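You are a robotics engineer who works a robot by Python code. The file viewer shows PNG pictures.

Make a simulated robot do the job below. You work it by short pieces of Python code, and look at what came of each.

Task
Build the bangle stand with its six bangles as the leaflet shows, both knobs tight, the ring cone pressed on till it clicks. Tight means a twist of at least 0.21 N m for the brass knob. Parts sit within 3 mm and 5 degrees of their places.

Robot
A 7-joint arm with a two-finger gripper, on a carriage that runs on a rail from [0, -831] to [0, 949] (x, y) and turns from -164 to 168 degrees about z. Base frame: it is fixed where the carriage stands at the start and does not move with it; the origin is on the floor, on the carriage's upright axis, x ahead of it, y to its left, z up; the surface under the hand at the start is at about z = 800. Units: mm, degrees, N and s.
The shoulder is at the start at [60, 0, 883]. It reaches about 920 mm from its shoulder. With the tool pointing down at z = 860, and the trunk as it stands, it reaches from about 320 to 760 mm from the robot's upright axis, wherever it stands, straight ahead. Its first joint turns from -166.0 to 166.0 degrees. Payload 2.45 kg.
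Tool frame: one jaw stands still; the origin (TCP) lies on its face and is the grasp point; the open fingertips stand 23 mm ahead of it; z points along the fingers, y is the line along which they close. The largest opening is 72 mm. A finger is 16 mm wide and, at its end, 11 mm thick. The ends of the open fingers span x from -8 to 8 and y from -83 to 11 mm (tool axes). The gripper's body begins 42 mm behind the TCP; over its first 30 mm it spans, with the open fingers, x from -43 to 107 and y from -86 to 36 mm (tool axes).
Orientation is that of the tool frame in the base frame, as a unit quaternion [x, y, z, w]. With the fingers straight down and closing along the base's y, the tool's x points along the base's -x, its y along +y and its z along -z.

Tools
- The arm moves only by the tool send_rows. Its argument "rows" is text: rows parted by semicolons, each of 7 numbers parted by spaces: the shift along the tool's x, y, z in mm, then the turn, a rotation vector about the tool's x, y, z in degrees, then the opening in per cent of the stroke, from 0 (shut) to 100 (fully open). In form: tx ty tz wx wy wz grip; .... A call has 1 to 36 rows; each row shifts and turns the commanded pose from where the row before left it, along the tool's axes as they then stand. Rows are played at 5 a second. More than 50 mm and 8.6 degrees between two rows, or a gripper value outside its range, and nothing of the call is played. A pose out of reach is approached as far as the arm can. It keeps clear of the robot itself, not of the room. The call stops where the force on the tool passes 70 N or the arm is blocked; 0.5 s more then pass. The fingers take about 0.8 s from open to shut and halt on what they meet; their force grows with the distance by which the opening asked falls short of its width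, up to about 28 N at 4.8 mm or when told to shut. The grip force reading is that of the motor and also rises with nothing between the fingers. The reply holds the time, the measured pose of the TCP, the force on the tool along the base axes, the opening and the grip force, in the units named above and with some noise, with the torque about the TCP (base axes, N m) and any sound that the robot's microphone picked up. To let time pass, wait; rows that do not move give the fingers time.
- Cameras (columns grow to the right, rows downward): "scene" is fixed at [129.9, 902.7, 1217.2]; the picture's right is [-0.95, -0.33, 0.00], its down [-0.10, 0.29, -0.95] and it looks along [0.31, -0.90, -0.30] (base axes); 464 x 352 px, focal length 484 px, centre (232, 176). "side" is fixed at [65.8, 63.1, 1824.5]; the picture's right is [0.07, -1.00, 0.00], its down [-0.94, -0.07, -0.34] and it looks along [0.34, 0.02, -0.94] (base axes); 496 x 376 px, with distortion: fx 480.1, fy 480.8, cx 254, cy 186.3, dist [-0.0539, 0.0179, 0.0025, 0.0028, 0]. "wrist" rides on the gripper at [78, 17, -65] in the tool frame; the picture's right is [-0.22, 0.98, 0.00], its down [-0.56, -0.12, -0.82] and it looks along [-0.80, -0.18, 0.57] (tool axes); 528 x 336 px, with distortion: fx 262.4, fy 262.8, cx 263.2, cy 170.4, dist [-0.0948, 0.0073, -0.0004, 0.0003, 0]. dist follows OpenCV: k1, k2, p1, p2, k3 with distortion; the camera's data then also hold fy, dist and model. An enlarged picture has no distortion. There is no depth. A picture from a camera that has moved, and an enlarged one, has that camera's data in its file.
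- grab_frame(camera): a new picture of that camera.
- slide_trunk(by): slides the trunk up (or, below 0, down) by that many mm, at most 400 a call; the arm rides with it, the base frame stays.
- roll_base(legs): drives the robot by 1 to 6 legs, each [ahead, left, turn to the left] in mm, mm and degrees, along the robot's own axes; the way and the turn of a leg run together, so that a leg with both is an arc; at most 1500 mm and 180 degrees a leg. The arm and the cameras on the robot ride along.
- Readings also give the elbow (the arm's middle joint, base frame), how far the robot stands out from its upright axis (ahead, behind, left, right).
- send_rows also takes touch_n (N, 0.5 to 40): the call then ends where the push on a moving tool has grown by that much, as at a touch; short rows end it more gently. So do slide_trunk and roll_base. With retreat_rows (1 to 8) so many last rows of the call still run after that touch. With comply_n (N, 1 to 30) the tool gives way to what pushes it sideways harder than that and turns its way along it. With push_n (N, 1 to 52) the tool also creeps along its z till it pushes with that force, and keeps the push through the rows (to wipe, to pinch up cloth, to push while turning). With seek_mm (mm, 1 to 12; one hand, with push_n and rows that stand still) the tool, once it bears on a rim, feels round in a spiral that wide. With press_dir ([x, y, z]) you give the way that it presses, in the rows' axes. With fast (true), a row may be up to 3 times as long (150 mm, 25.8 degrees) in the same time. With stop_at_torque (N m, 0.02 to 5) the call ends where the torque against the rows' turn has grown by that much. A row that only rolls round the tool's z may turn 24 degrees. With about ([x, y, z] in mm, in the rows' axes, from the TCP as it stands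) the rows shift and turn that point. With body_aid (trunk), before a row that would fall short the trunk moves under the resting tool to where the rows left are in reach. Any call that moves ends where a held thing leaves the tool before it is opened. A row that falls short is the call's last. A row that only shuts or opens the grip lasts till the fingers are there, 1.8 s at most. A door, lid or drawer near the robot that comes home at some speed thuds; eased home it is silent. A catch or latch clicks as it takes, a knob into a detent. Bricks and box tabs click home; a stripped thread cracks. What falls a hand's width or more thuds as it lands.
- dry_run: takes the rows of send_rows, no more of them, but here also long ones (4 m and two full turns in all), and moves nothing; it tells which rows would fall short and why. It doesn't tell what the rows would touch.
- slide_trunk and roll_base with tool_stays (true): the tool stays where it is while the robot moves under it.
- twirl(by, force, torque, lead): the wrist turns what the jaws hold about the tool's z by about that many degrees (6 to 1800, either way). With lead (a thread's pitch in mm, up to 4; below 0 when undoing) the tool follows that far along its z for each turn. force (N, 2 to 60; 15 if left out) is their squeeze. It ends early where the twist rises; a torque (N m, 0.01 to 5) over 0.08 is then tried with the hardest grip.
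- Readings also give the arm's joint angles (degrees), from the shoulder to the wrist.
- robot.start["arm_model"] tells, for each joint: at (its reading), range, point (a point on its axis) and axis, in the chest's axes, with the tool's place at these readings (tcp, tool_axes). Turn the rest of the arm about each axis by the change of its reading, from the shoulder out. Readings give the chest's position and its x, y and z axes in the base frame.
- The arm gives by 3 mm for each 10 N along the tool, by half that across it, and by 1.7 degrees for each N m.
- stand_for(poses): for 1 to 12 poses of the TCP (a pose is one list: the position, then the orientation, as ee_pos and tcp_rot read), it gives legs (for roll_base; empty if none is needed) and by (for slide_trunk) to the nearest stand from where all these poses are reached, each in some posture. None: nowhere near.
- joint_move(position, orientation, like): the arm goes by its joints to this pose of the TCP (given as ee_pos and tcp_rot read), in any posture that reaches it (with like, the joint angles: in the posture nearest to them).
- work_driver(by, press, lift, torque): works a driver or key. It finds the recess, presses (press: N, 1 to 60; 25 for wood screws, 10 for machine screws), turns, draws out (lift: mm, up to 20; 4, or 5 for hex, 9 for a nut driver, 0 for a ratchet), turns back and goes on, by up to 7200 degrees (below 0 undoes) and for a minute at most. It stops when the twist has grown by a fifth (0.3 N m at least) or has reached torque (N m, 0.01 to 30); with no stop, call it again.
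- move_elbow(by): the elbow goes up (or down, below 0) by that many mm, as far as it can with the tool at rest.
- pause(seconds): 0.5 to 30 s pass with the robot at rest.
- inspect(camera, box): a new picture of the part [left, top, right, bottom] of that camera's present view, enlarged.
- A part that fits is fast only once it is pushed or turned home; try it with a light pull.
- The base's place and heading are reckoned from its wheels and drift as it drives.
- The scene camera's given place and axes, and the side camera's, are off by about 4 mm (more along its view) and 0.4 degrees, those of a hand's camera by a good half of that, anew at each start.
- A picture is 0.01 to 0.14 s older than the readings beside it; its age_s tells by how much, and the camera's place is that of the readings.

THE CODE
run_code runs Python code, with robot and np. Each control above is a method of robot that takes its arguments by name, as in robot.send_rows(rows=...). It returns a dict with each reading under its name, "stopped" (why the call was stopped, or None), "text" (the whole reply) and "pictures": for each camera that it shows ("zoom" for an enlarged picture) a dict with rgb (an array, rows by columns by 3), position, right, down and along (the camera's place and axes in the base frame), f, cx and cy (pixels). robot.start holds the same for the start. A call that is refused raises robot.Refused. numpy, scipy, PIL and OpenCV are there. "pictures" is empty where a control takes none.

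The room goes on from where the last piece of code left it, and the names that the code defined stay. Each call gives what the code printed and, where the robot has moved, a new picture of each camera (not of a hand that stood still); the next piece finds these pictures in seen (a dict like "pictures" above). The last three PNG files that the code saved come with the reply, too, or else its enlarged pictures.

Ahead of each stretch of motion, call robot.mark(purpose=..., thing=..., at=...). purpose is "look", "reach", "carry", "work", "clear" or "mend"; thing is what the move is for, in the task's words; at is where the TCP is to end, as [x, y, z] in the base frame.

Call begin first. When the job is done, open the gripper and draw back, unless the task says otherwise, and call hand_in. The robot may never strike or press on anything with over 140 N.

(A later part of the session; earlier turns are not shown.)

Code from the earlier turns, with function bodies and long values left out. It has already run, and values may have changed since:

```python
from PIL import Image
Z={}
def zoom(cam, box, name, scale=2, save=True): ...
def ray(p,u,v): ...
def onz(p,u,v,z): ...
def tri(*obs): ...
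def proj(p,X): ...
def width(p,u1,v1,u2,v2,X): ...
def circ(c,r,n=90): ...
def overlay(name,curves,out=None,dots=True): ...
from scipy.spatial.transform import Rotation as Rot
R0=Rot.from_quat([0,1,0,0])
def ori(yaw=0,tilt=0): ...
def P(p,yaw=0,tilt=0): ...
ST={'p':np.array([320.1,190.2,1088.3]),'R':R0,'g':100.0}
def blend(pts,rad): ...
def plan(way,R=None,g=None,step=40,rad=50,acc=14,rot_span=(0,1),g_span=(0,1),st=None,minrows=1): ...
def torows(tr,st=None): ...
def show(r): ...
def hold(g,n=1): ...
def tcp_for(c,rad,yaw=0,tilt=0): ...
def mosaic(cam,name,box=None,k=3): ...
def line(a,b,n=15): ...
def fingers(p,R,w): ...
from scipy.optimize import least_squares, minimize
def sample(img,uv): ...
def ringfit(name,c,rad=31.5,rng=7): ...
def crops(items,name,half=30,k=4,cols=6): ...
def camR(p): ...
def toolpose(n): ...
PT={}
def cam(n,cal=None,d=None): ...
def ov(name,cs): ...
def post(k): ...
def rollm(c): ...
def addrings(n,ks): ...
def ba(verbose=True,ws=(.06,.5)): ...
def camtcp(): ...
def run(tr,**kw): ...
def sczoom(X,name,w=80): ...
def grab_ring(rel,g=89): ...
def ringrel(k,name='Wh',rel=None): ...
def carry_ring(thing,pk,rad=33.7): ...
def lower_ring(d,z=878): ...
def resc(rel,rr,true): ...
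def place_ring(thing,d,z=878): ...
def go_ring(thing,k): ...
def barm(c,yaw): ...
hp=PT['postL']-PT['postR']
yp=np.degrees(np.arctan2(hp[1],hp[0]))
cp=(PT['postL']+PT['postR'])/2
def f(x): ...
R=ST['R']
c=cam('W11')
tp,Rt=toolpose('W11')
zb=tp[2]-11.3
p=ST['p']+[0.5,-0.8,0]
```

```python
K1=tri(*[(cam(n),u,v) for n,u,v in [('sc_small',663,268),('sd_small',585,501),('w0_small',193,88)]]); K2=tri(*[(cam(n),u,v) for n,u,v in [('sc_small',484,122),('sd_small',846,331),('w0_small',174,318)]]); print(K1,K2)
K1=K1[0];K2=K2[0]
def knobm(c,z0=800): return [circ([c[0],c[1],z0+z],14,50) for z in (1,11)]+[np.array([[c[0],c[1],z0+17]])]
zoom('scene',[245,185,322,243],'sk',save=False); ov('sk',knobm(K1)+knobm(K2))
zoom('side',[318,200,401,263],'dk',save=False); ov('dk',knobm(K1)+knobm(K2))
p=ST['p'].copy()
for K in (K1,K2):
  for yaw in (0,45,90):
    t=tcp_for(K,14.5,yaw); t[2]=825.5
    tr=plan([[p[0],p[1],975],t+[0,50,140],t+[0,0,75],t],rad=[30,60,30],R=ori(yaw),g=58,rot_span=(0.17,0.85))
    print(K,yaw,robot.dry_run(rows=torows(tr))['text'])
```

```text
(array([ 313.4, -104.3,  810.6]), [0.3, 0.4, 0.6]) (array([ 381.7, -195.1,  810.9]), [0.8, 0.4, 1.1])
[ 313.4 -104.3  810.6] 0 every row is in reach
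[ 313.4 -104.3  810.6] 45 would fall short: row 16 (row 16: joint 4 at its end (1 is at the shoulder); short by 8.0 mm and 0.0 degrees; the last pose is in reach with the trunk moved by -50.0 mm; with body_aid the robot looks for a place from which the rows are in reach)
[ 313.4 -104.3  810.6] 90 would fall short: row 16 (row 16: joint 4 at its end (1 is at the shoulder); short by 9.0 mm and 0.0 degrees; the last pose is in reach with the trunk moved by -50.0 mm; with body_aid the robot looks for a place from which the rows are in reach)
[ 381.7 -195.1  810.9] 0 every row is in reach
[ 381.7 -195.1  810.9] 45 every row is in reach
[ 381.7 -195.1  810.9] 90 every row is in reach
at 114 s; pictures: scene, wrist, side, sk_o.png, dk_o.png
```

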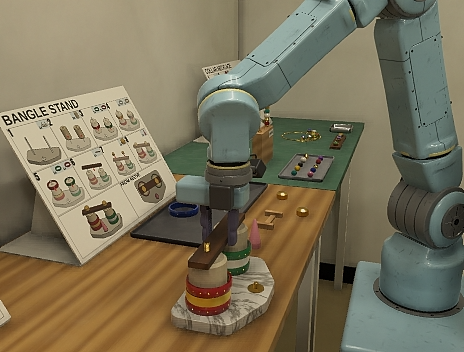

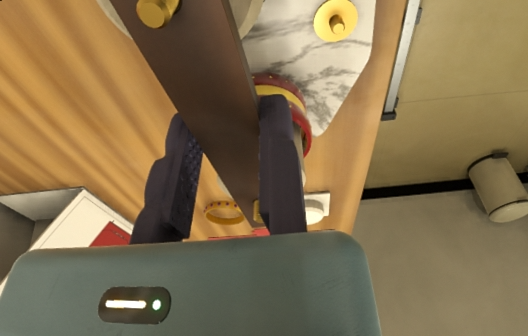

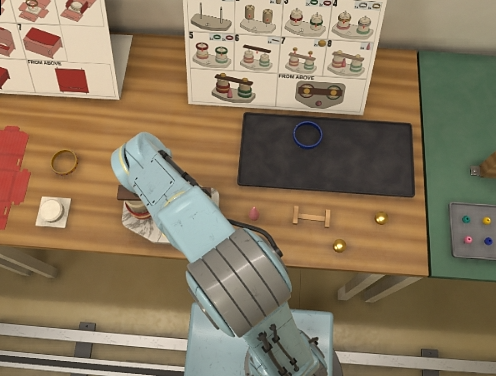

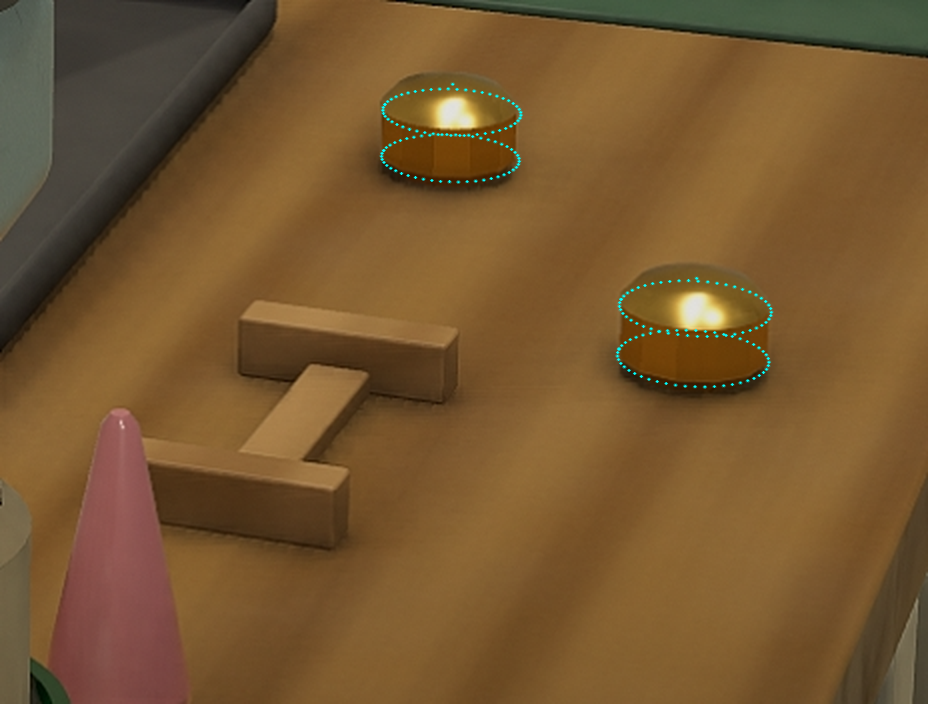

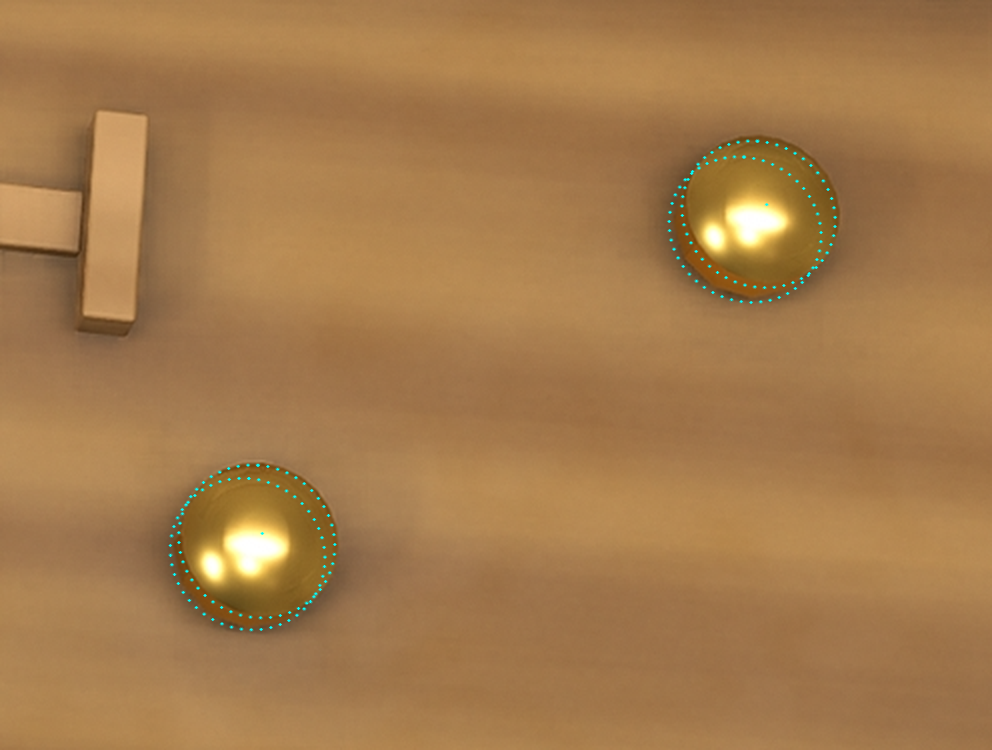

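```python
K2=np.array([382.4,-195.6,800]); K1=np.array([313.8,-104.7,800])
p=ST['p'].copy(); R=ST['R']
robot.mark(purpose='clear',thing='top bar',at=(p+[-3,0,12]).tolist())
r=run([(p+[0,0,2],R,56),(p+[-1.5,0,3],R,56),(p+[-3,0,12],R,56)])
yk=104; p=ST['p'].copy()
t=tcp_for(K2,13.8,yk); t[2]=825.8; h=tcp_for(K2,18,yk); h[2]=852
robot.mark(purpose='reach',thing='brass knob',at=t.tolist())
tr=plan([[p[0],p[1],985],h+[0,90,110],h+[0,0,55],h],rad=[30,60,30],R=ori(yk),rot_span=(0.17,0.85),step=44)
print([(q[0].round()) for q in tr][:6])
d=robot.dry_run(rows=torows(tr+[(t,ori(yk),56)]))['text']; print(d)
def knobm(c,z0=800): return [circ([c[0],c[1],z0+z],14,50) for z in (1,12)]+[np.array([[c[0],c[1],z0+18.5]])]
if d.startswith('every'):
    r=run(tr)
    zoom('wrist',[130,10,330,137],'wz',save=False); tp,Rt=toolpose('wz')
    ov('wz',knobm(K2)+fingers(tp,Rot.from_matrix(Rt),r['gripper_width']))
    sczoom(K2+[0,0,20],'sch'); ov('sch',knobm(K2)+fingers(ST['p'],ST['R'],r['gripper_width']))
    zoom('side',[110,160,222,245],'sd_st',save=False); ov('sd_st',barm(np.array([*cp[:2],902.7]),yp)+[circ(PT[k],2.8,12) for k in('postL','postR','peg')])
```

```text
t 114.8 stop None pos [352.9, 267.6, 923.5] cmd [354.6 267.5 923. ] rot err [-0.24 -0.09 -0.29] F [-0.5, 0.3, -0.1] T [0.0, -0.02, -0.05] w 40.0 gf 0.0
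    joint angles: [-45.7, 11.4, -3.7, 116.4, -15.8, 61.2, -67.2] | joints allow a turn about the tool's z of: [360.0, -110.0]
    cam tcp [353.29 268.18 922.49] mean-cmd [-1.54  0.39 -0.01]
[array([355., 268., 933.]), array([355., 267., 957.]), array([355., 246., 983.]), array([356., 202., 981.]), array([358., 159., 978.]), array([359., 115., 976.])]
every row is in reach
t 118.5 stop None pos [362.5, -198.7, 851.9] cmd [ 364.9 -200.   852. ] rot err [ 0.05  0.25 -0.03] F [-0.2, -1.3, 0.2] T [0.0, 0.01, -0.01] w 40.0 gf 0.2
    joint angles: [3.4, 16.6, -35.0, 128.5, 3.1, 45.4, -164.7] | joints allow a turn about the tool's z of: [360.0, -20.0]
    cam tcp [ 362.47 -199.82  851.5 ] mean-cmd [-2.45  0.7  -0.3 ]
at 118 s; pictures: scene, wrist, side, wz_o.png, sch_o.png, sd_st_o.png
```

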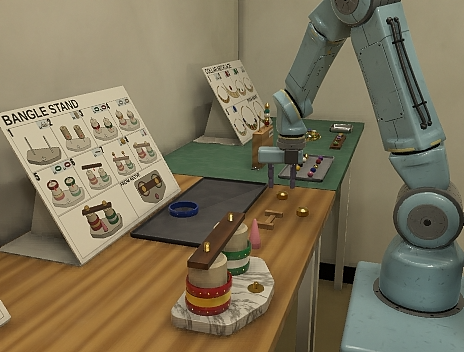

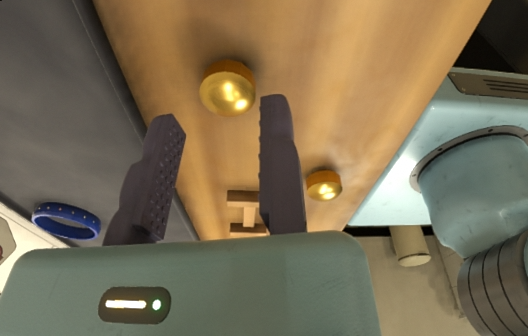

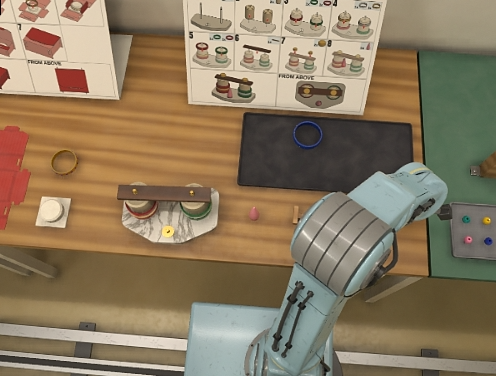

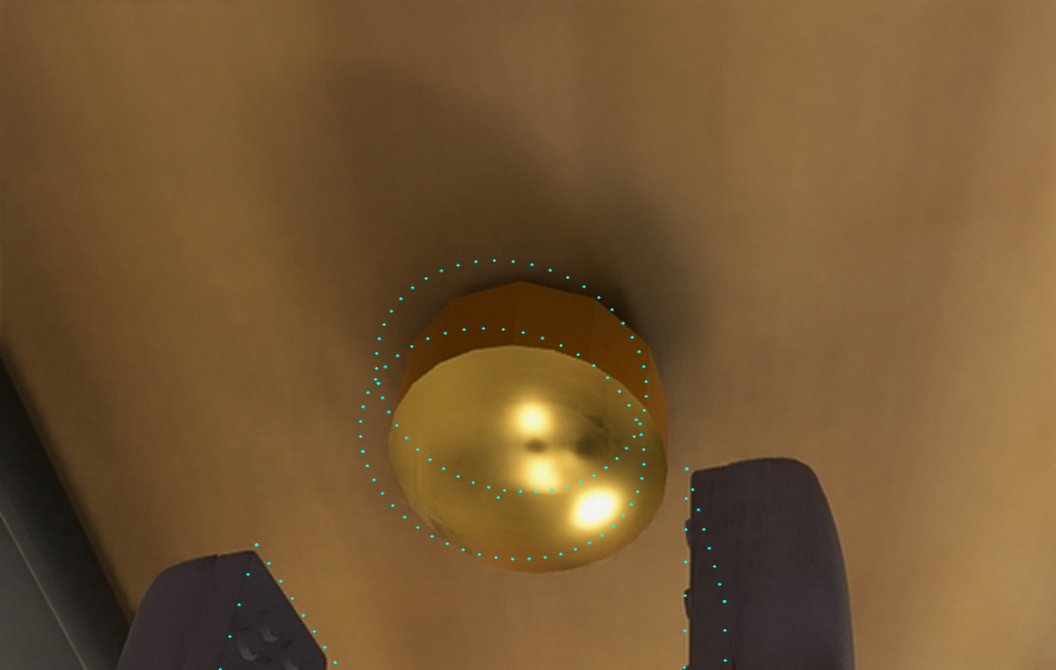

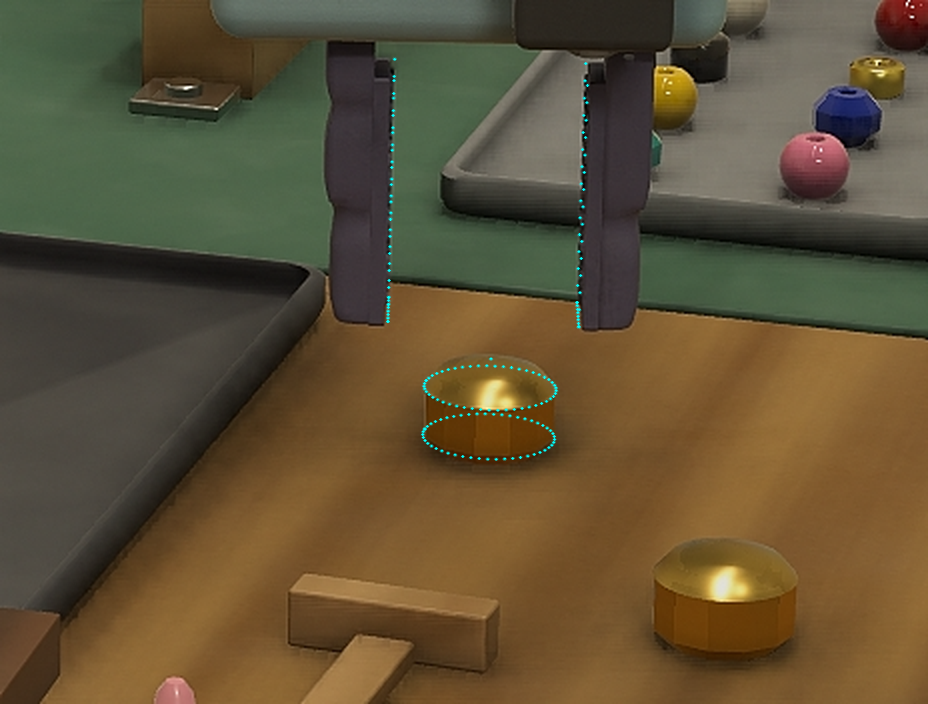

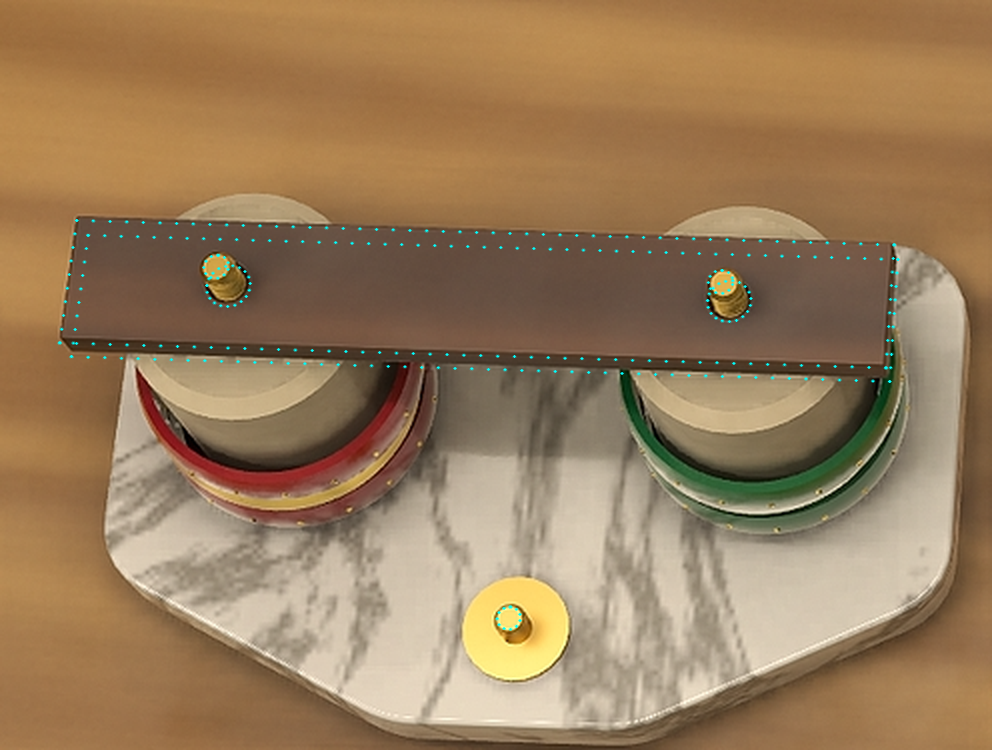

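```python
def toolcam(n):
    """calibrated wrist picture, expressed in the tool frame"""
    c=cam(n); tp,Rt=toolpose(n); q=dict(c)
    q.update(position=Rt.T@(c['position']-tp),right=Rt.T@c['right'],down=Rt.T@c['down'],along=Rt.T@c['along']); return q
def ovt(n,cs,out=None): Z['_']=toolcam(n); overlay('_',cs,out or n+'_o')
def circfit(c,pts,z,rad=None):
    P_=np.array([onz(c,u,v,z)[:2] for u,v in pts])
    s=least_squares(lambda x:np.linalg.norm(P_-x[:2],axis=1)-(rad or x[2]),[*P_.mean(0),14]); return s.x,np.abs(s.fun).max()
tc=toolcam('wz')
x,e=circfit(tc,[(389,440),(513,346),(667,465),(540,573),(413,384),(640,402)],40); print(x,e)
V=np.array([onz(tc,u,v,51)[:2] for u,v in [(456,297),(523,282),(597,299),(652,349)]]); print(np.degrees(np.arctan2(*(V-x[:2]).T[::-1])),np.linalg.norm(V-x[:2],axis=1))
```

```text
[ -2.12 -18.91  14.13] 0.12138567523396127
[-16.54  12.64  43.25  75.12] [13.95 13.81 13.99 13.99]
at 118 s; pictures: none, as the robot has not moved
```

```python
R=ST['R']; p=ST['p'].copy()
t=p+R.apply([-1.7,-4.8,0]); t[2]=825.8
r=run([(p+R.apply([-1.2,-1,10]),R,56),(t+R.apply([0,2,-4]),R,56),(t,R,56),(t,R,0)])
zoom('wrist',[130,40,330,167],'wz',save=False)
ovt('wz',[circ([0,-13.3,13.8],14,50),circ([0,-13.3,24.8],14,50)])
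sczoom(K2+[0,0,20],'sch'); ov('sch',knobm(K2))
```

```text
t 120.2 stop None pos [368.0, -197.4, 827.7] cmd [ 369.2 -197.1  825.8] rot err [-0.02  0.16 -0.03] F [-0.3, 0.0, 0.0] T [0.02, -0.01, -0.01] w 26.7 gf 28.0
    joint angles: [9.4, 19.1, -27.5, 129.7, 5.0, 39.9, -162.5] | joints allow a turn about the tool's z of: [360.0, -70.0]
    cam tcp [ 367.6  -196.99  826.51] mean-cmd [-1.38 -0.05  1.3 ]
at 120 s; pictures: scene, wrist, side, wz_o.png, sch_o.png
```

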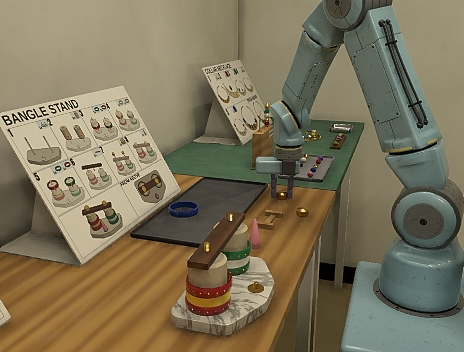

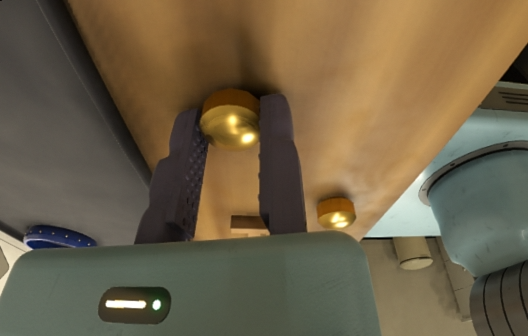

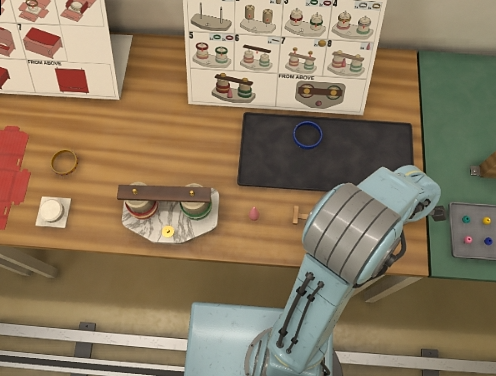

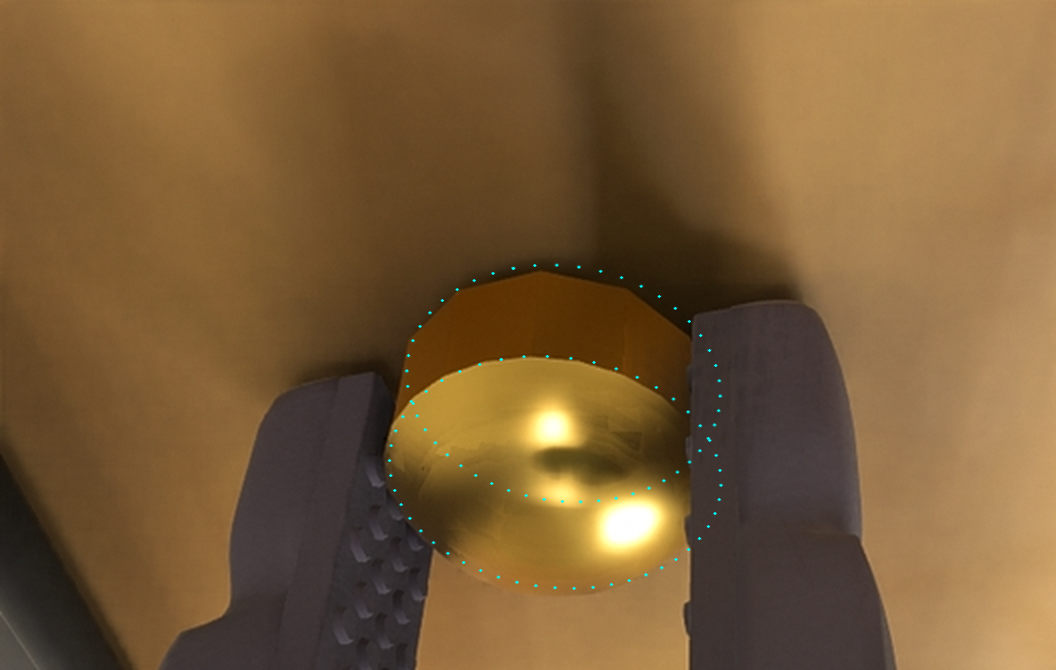

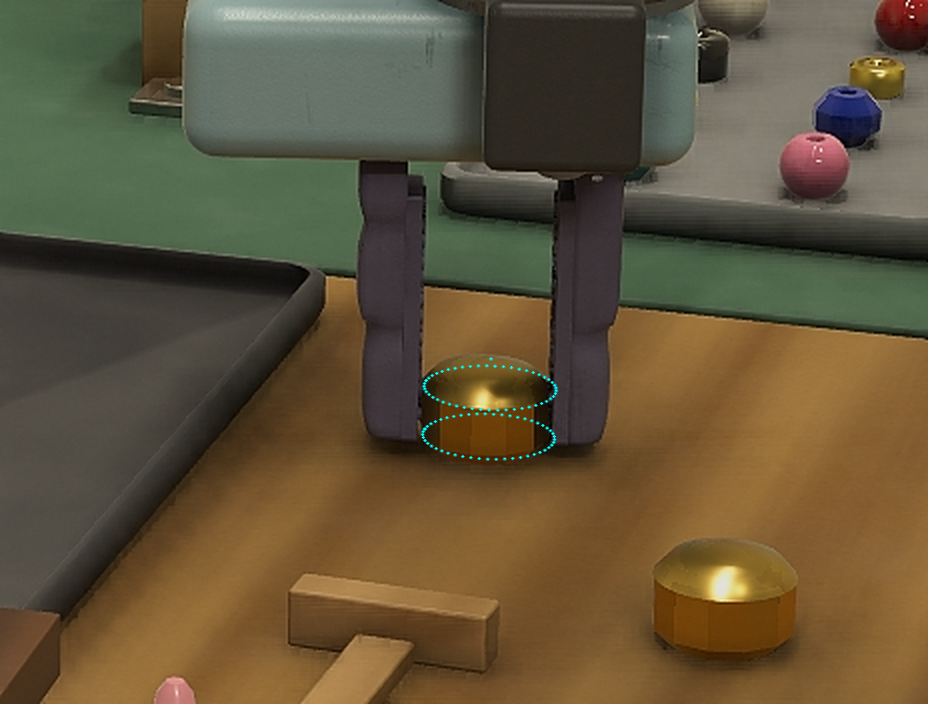

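```python
ys=160; p=ST['p'].copy()
t=tcp_for(PT['postR'],13.5,ys)+[0.8,0.5,25.8+7]
robot.mark(purpose='carry',thing='brass knob',at=(t-[0,0,9]).tolist())
tr=plan([[p[0],p[1],900],[p[0],60,975],[t[0],t[1],975],t],rad=[50,60,24],R=ori(ys),rot_span=(0.3,0.95),step=44)
d=robot.dry_run(rows=torows(tr))['text']; print(len(tr),d)
def knobview(pk):
    zoom('wrist',[130,10,330,137],'wz',save=False); tp,Rt=toolpose('wz')
    c=PT[pk]; kc=tp+Rt@[0,-13.5,25.8]
    ov('wz',knobm(kc,kc[2])+[circ(c,2.8,14),circ(c+[0,0,-13.3],4,24)]+barm(np.array([cp[0]+.6,cp[1]+.2,902.7]),yp))
    kc=ST['p']+ST['R'].apply([0,-13.5,25.8])
    sczoom(c+[0,0,5],'sch'); ov('sch',knobm(c,kc[2])+[circ(c,2.8,14)])
if d.startswith('every'):
    r=run(tr); knobview('postR')
```

```text
14 every row is in reach
t 123.5 stop None pos [368.6, 198.5, 949.2] cmd [370.1 197.5 948.8] rot err [-0.09  0.13  0.08] F [-0.5, 1.0, -0.7] T [0.01, -0.02, 0.0] w 26.7 gf 28.0
    joint angles: [-26.5, 5.8, 6.6, 118.8, -18.5, 65.0, -144.2] | joints allow a turn about the tool's z of: [320.0, -30.0]
    cam tcp [371.23 198.54 948.08] mean-cmd [-0.16  1.05 -0.19]
at 123 s; pictures: scene, wrist, side, wz_o.png, sch_o.png
```

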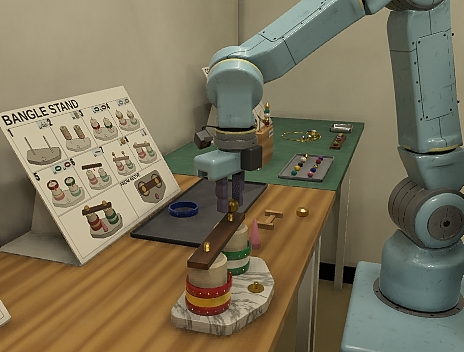

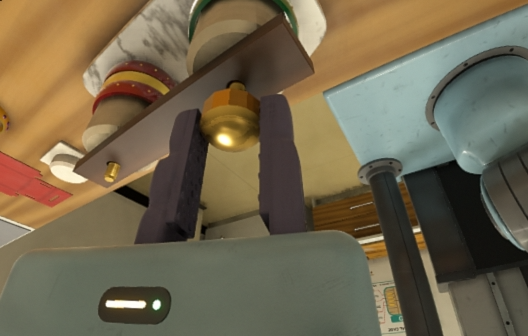

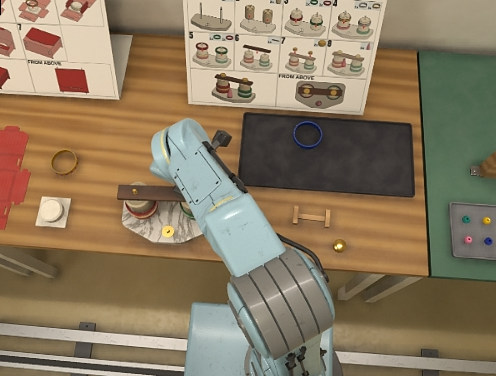

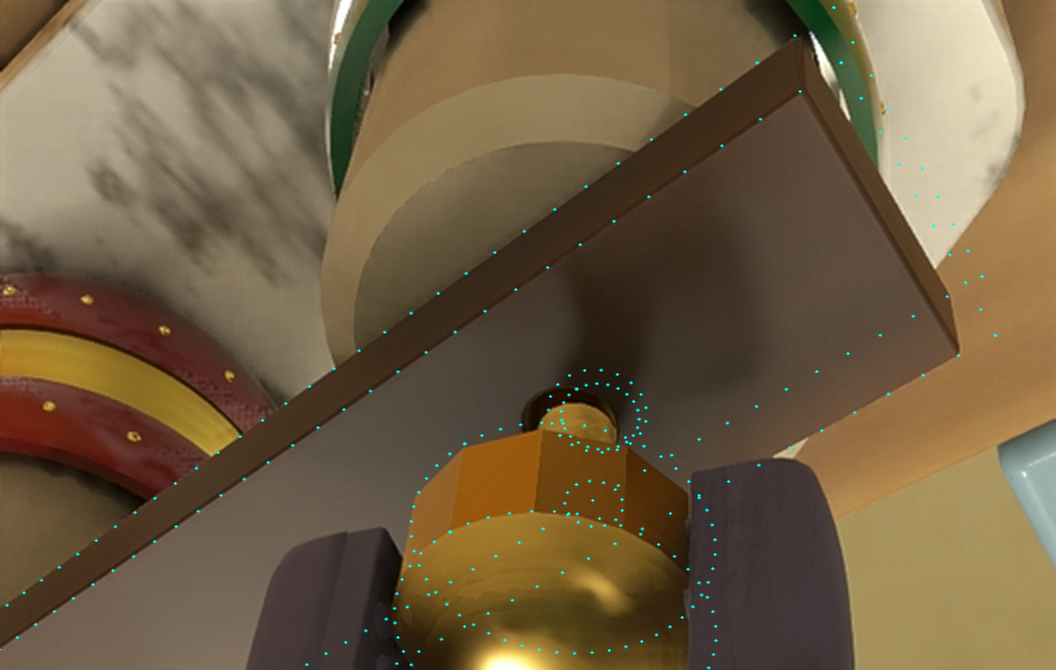

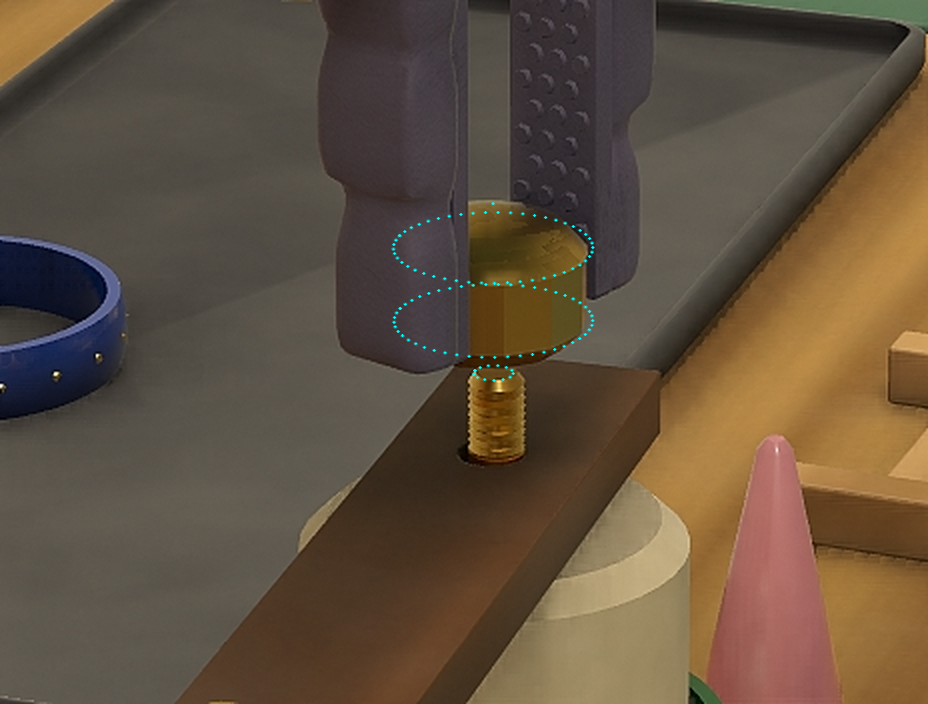

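```python
tc=toolcam('wz'); R=ST['R']
q=onz(tc,578,432,46.1); print(q,R.apply(q-[0,-13.5,46.1]))
c1=onz(tc,801,92,46.1);c2=onz(tc,958,354,46.1); print(np.linalg.norm(c1-c2),R.apply((c1+c2)/2-[0,-13.5,46.1])+37.3*hp/np.linalg.norm(hp))
print(np.array(Z['sch']['right']))
```

```text
[ -3.18 -14.43  46.1 ] [-2.67  1.96  0.  ]
29.93310681877714 [-1.99  2.58 -0.01]
[-0.95 -0.33  0.  ]
at 123 s; pictures: none, as the robot has not moved
```

```python
p=ST['p']+[-1.7,1.2,0]
r=run([(p+[0,0,-2],R,0)]+[(p+[0,0,-z],R,0) for z in (4,6,7.5,9,10.5,12,13.5,15)],touch_n=4)
knobview('postR'); print(ST['p'])
```

```text
t 125.7 stop stopped in row 9: the force on the tool changed by as much as was asked; the commanded pose now lies on the row's line, as far along as the tool got pos [367.3, 197.7, 936.7] cmd [368.4 198.7 933.8] rot err [-0.09  0.13  0.08] F [0.3, -0.9, 0.6] T [-0.04, -0.05, -0.03] w 26.7 gf 27.8
    joint angles: [-26.6, 6.5, 6.8, 120.3, -17.9, 62.4, -143.0] | joints allow a turn about the tool's z of: [320.0, -30.0] | stopped in row 9: the force on the tool changed by as much as was asked; the commanded pose now lies on the row's line, as far along as the tool got
    cam tcp [367.95 199.26 936.  ] mean-cmd [-0.75 -0.19  2.52]
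[368.38 198.67 936.35]
at 126 s; pictures: scene, wrist, side, wz_o.png, sch_o.png
```

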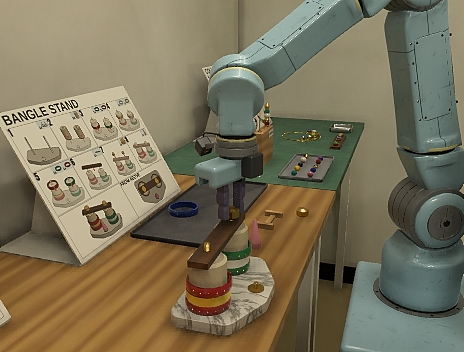

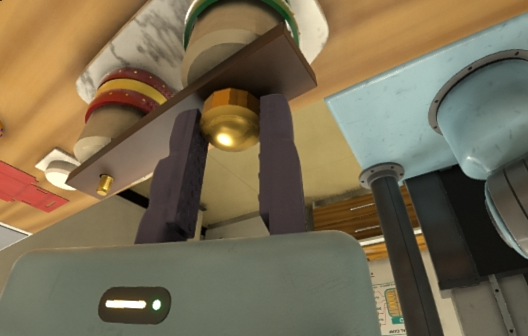

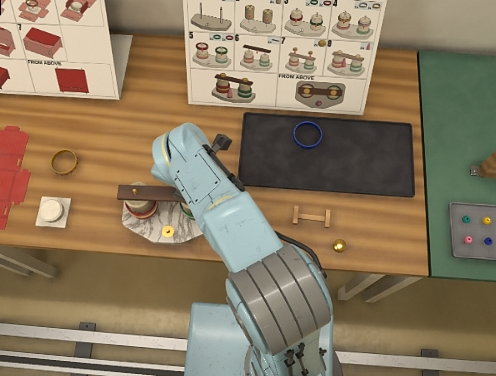

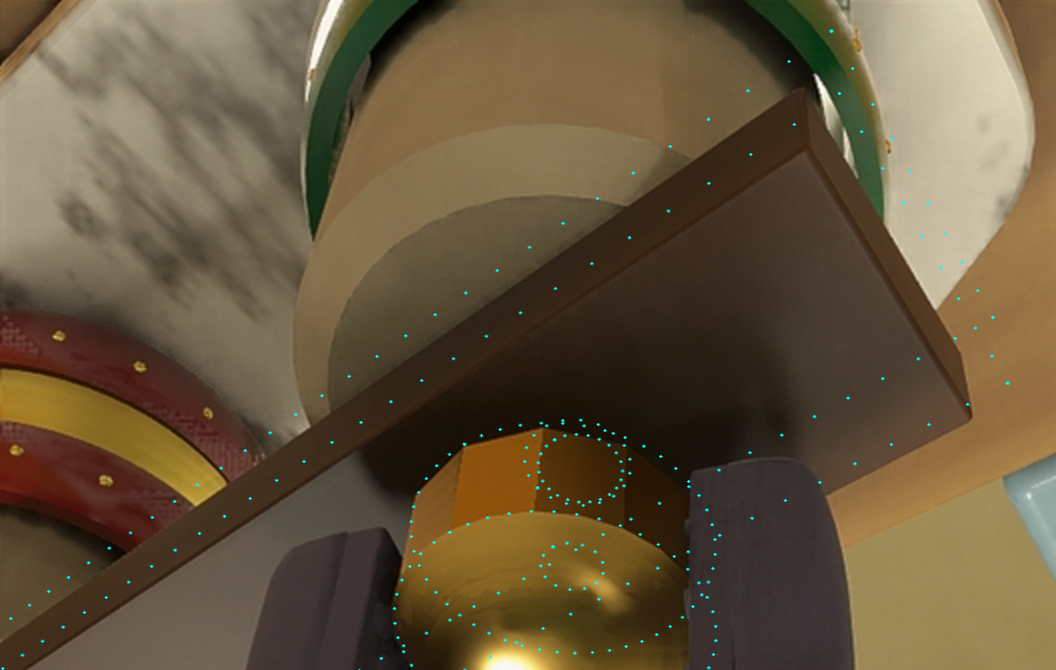

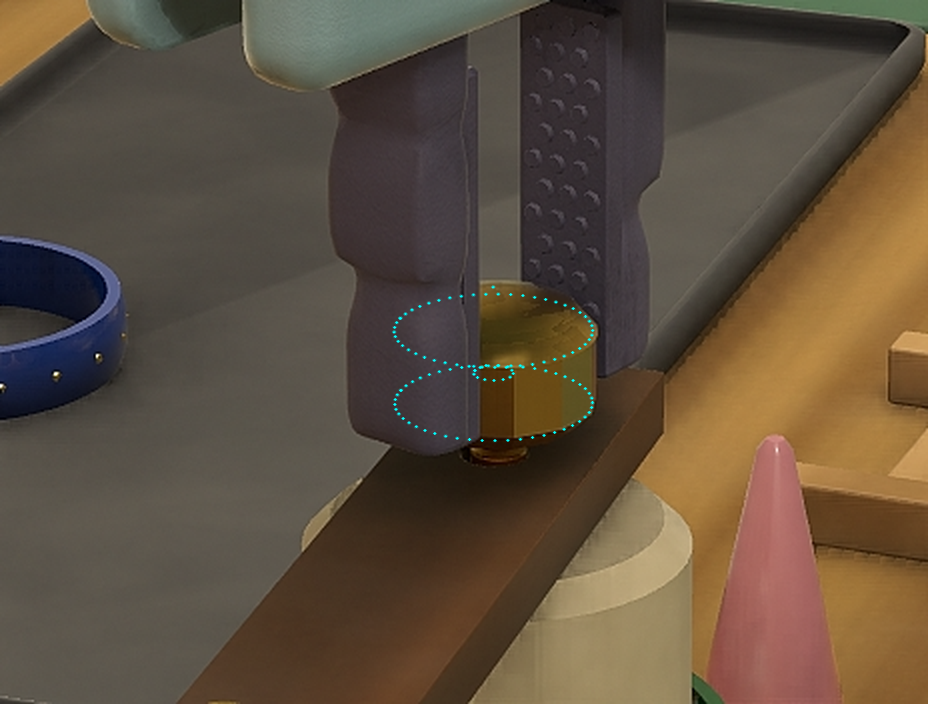

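```python
AB=np.array([0,-13.5,0.])
def turn(deg,g,dz=0,per=24,**kw):
    n=int(np.ceil(abs(deg)/per-1e-9))
    rows='; '.join('0 0 %.4f 0 0 %.4f %.1f'%(dz/n,deg/n,g) for _ in range(n))
    c=ST['p']+ST['R'].apply(AB)
    r=robot.send_rows(rows=rows,about=AB.tolist(),**kw)
    R=ST['R']*Rot.from_euler('z',deg,degrees=True)
    if r['stopped']:
        e=(R.inv()*Rot.from_quat(r['tcp_rot'])).as_rotvec(); R=R*Rot.from_rotvec([0,0,e[2]])
    ST['R']=R; ST['p']=c-R.apply(AB)+[0,0,-dz]; ST['g']=g
    show(r); ct=camtcp(); m=(ct+np.array(r['ee_pos']))/2; print('    cam tcp',ct,'mean-cmd',m-ST['p'],'yaw',(R*R0.inv()).as_euler('zyx',degrees=True)[0].round(1))
    if r['stopped'] or 'push_n' in kw: ST['p'][2]=m[2]-0.3*r['contact_force'][2]
    return r
robot.mark(purpose='work',thing='brass knob',at=(tcp_for(PT['postR'],13.5,-140)+[0,0,19]).tolist())
r=turn(300,0,push_n=4,stop_at_torque=0.15)
knobview('postR')
```

```text
Traceback (most recent call last):
  File "code52", line 15, in <module>
    r=turn(300,0,push_n=4,stop_at_torque=0.15)
  File "code52", line 6, in turn
    r=robot.send_rows(rows=rows,about=AB.tolist(),**kw)
Refused: row 1 steps farther than a row can; nothing moved
at 126 s; pictures: scene, wrist, side
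```

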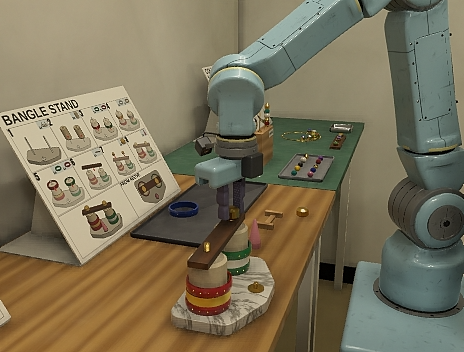

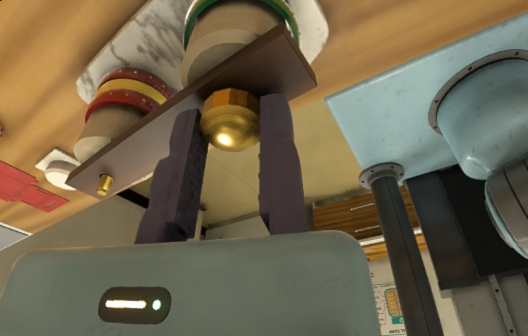

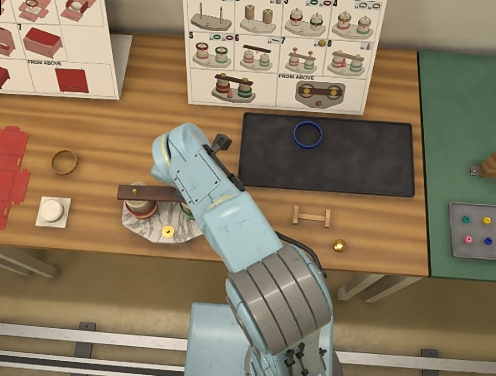

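```python
r=turn(300,0,per=8.4,push_n=4,stop_at_torque=0.15)
knobview('postR')
```

```text
t 136.2 stop None pos [380.2, 199.9, 934.9] cmd [381.7 201.  936.4] rot err [-0.19  0.18 -0.01] F [-0.1, -3.7, 2.7] T [-0.01, 0.01, 0.04] w 26.7 gf 28.0
    joint angles: [-50.5, 8.7, -20.6, 118.3, -13.3, 63.0, 150.8] | joints allow a turn about the tool's z of: [20.0, -330.0]
    cam tcp [381.43 200.65 934.73] mean-cmd [-0.85 -0.74 -1.54] yaw -140.0
at 136 s; pictures: scene, wrist, side, wz_o.png, sch_o.png
```

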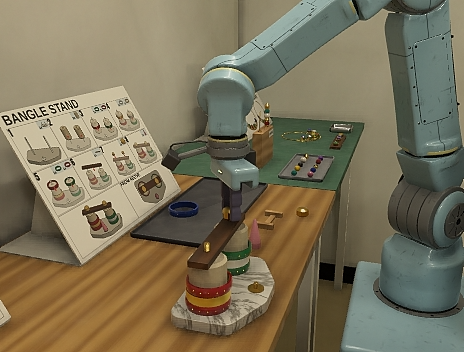

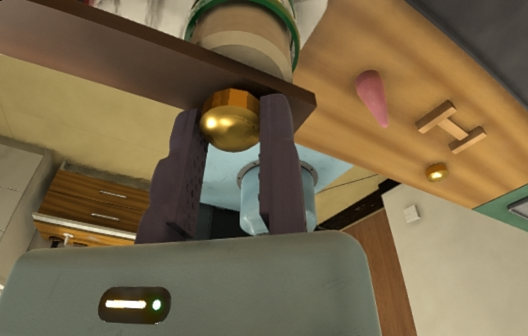

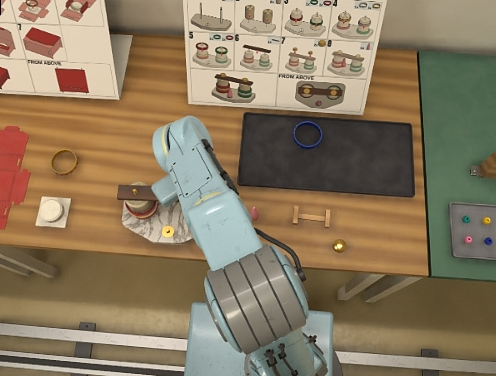

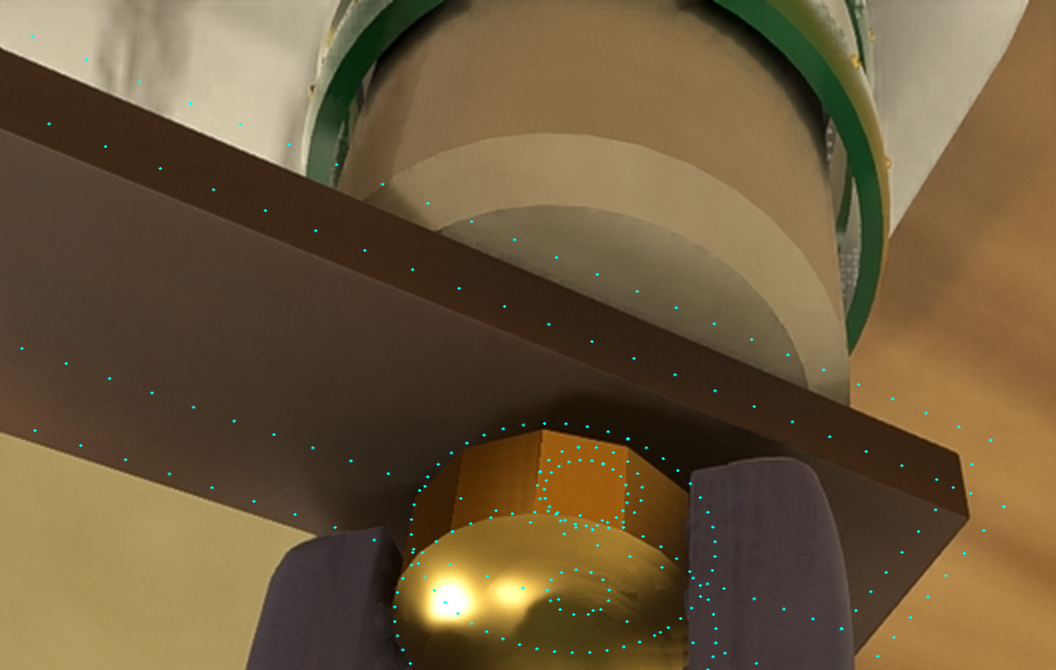

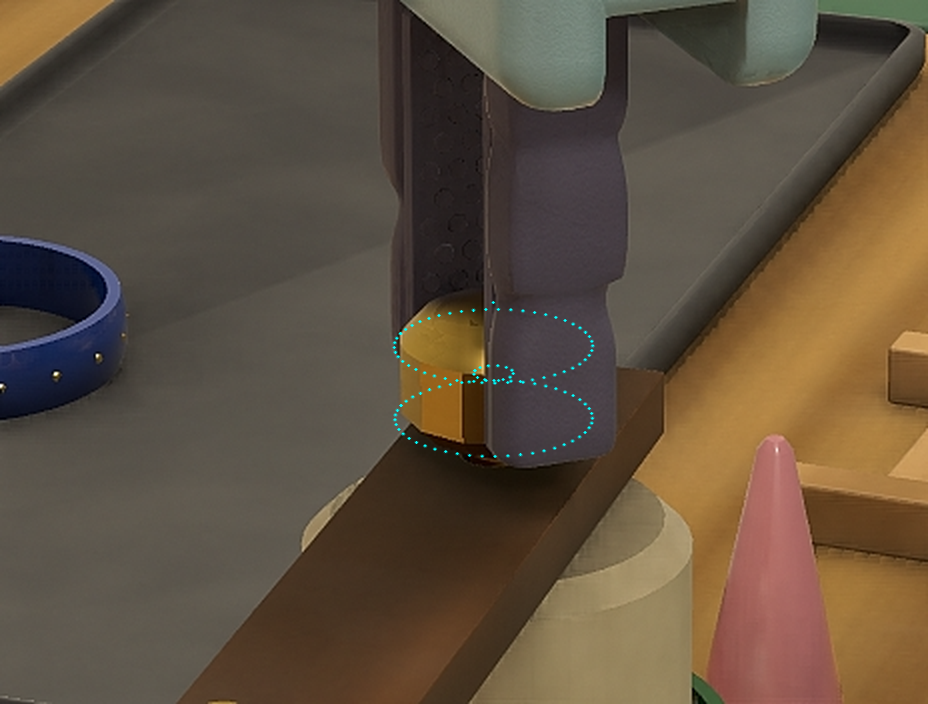

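```python
def yawnow(): return (ST['R']*R0.inv()).as_euler('zyx',degrees=True)[0]
def rewind(c,y1,z,g=0):
    y0=yawnow(); n=int(np.ceil((y1-y0)/25)); z0=ST['p'][2]
    tr=[(ST['p'].copy(),ST['R'],50)]
    def ps(y,rad,zz): return (tcp_for([c[0],c[1],zz],rad,y),ori(y),50)
    tr.append(ps(y0,17,z))
    tr+=[ps(y,18 if i<n-1 else 16,z) for i,y in enumerate(np.linspace(y0,y1,n+1)[1:])]
    tr.append(ps(y1,13.5,z)); tr.append((tr[-1][0],tr[-1][1],g))
    return run(tr,fast=True)
def kz(pk):
    sczoom(PT[pk]+[0,0,5],'sch'); c=PT[pk]
    ov('sch',[circ([c[0]-1,c[1],z],14,50) for z in (902.7,)]+[np.array([[c[0]-4.6,c[1]+13.2,z] for z in np.arange(904,925,2)])])
kc=ST['p']+ST['R'].apply(AB)+[0,-0.5,0]; print(kc)
r=rewind(kc,160,934.0)
r=turn(300,0,dz=1.1,per=17,fast=True,stop_at_torque=0.15)
kz('postR')
```

```text
[372.99 210.85 934.  ]
t 140.9 stop None pos [369.0, 197.5, 934.3] cmd [368.4 198.2 934. ] rot err [-0.09  0.13  0.08] F [0.8, -0.8, 0.1] T [-0.01, 0.04, 0.01] w 26.9 gf 28.2
    joint angles: [-19.6, 6.8, 14.4, 120.7, -18.8, 61.8, -141.6] | joints allow a turn about the tool's z of: [320.0, -30.0]
    cam tcp [367.54 198.39 935.47] mean-cmd [-0.11 -0.23  0.88]
t 146.1 stop None pos [380.7, 199.3, 932.8] cmd [381.7 200.5 932.9] rot err [-0.23  0.28 -0.23] F [-1.5, -4.8, 3.5] T [0.01, -0.02, 0.1] w 26.9 gf 27.6
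    joint angles: [-49.4, 8.8, -19.4, 118.7, -13.2, 62.4, 151.4] | joints allow a turn about the tool's z of: [20.0, -330.0]
    cam tcp [380.72 198.89 933.69] mean-cmd [-0.96 -1.42  0.34] yaw -140.0
at 146 s; pictures: scene, wrist, side, sch_o.png
```

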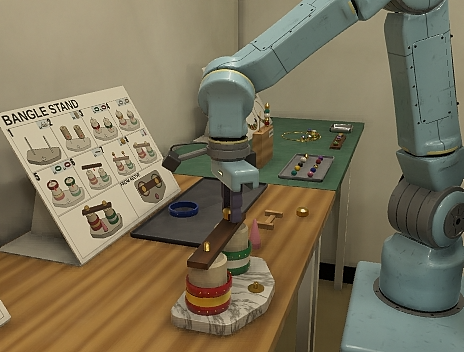

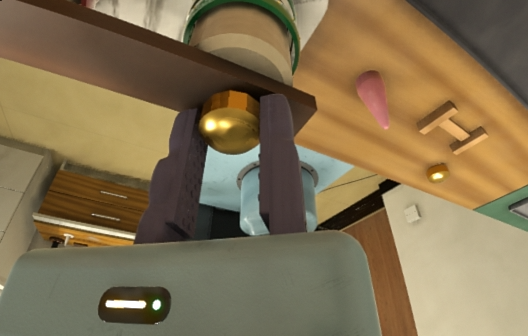

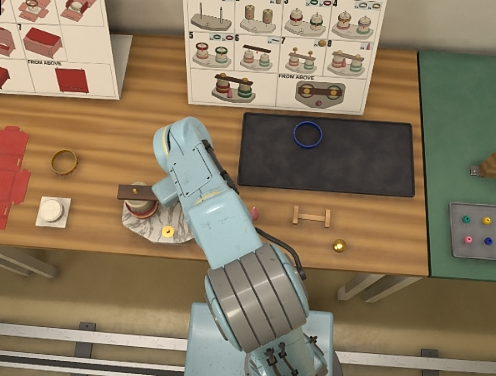

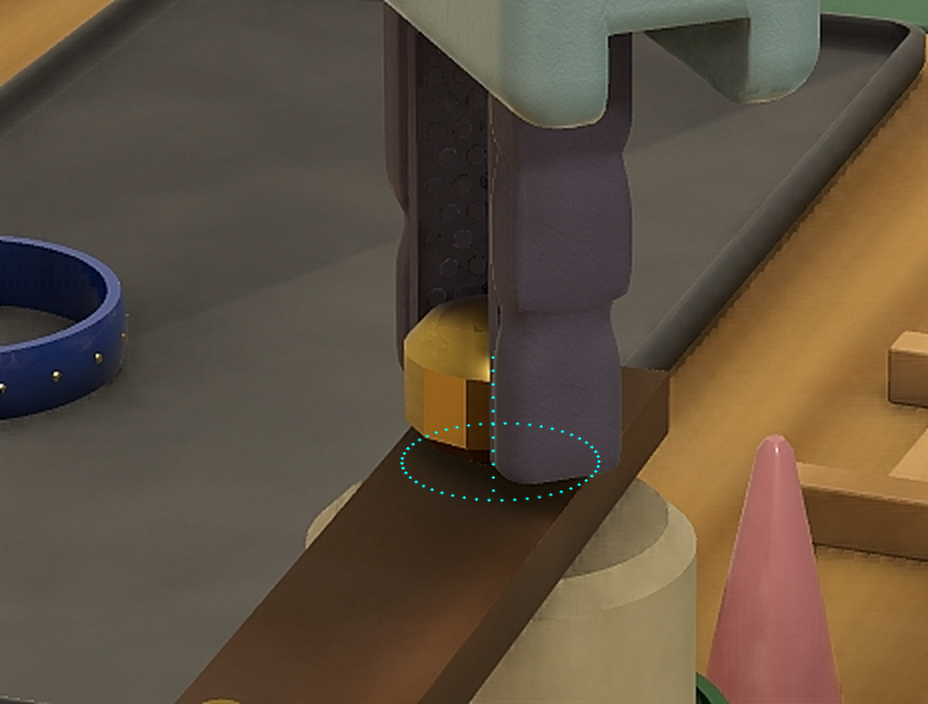

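```python
kc=kc+[-0.6,-0.4,0]; z=933.8
for i in range(2):
    r=rewind(kc,160,z)
    if r['stopped']: break
    r=turn(300,0,dz=1.04,per=17,fast=True,stop_at_torque=0.17); z-=1.04
    if r['stopped']: break
kz('postR')
def stand():
    zoom('side',[110,160,222,245],'sd_st',save=False); ov('sd_st',barm(np.array([*cp[:2],902.7]),yp)+[circ(PT[k],2.8,12) for k in('postL','postR','peg')])
stand()
```

```text
t 150.8 stop None pos [366.8, 197.0, 933.6] cmd [367.8 197.8 933.8] rot err [ 0.11 -0.02 -0.04] F [-0.3, -0.5, 0.4] T [0.01, 0.0, 0.02] w 26.9 gf 28.0
    joint angles: [-18.6, 6.8, 15.4, 120.9, -18.8, 61.4, -141.1] | joints allow a turn about the tool's z of: [320.0, -30.0]
    cam tcp [367.19 197.5  933.52] mean-cmd [-0.78 -0.52 -0.24]
t 155.3 stop None pos [379.4, 199.4, 932.0] cmd [381.1 200.1 932.8] rot err [ 0.07  0.15 -0.48] F [2.4, -0.8, 2.4] T [-0.05, -0.02, 0.03] w 26.9 gf 27.7
    joint angles: [-48.4, 8.6, -18.2, 118.9, -13.4, 62.1, 151.9] | joints allow a turn about the tool's z of: [20.0, -330.0]
    cam tcp [380.67 200.02 932.95] mean-cmd [-1.04 -0.4  -0.29] yaw -140.0
t 159.6 stop None pos [366.9, 198.6, 931.1] cmd [367.8 197.8 932.8] rot err [-0.13 -0.09 -0.15] F [0.9, 0.2, 0.0] T [-0.03, 0.04, 0.0] w 26.9 gf 27.6
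    joint angles: [-17.3, 7.1, 17.0, 121.2, -19.3, 61.0, -140.4] | joints allow a turn about the tool's z of: [320.0, -30.0]
    cam tcp [367.23 198.07 929.89] mean-cmd [-0.71  0.56 -2.27]
t 165.2 stop None pos [380.7, 199.4, 929.7] cmd [381.1 200.1 931.7] rot err [-0.18 -0.19 -0.23] F [-1.3, -2.4, 3.3] T [0.0, -0.02, 0.05] w 26.9 gf 27.6
    joint angles: [-47.9, 8.8, -17.6, 119.3, -13.3, 61.2, 152.2] | joints allow a turn about the tool's z of: [20.0, -330.0]
    cam tcp [379.55 198.04 929.04] mean-cmd [-0.95 -1.39 -2.35] yaw -140.0
at 165 s; pictures: scene, wrist, side, sch_o.png, sd_st_o.png
```

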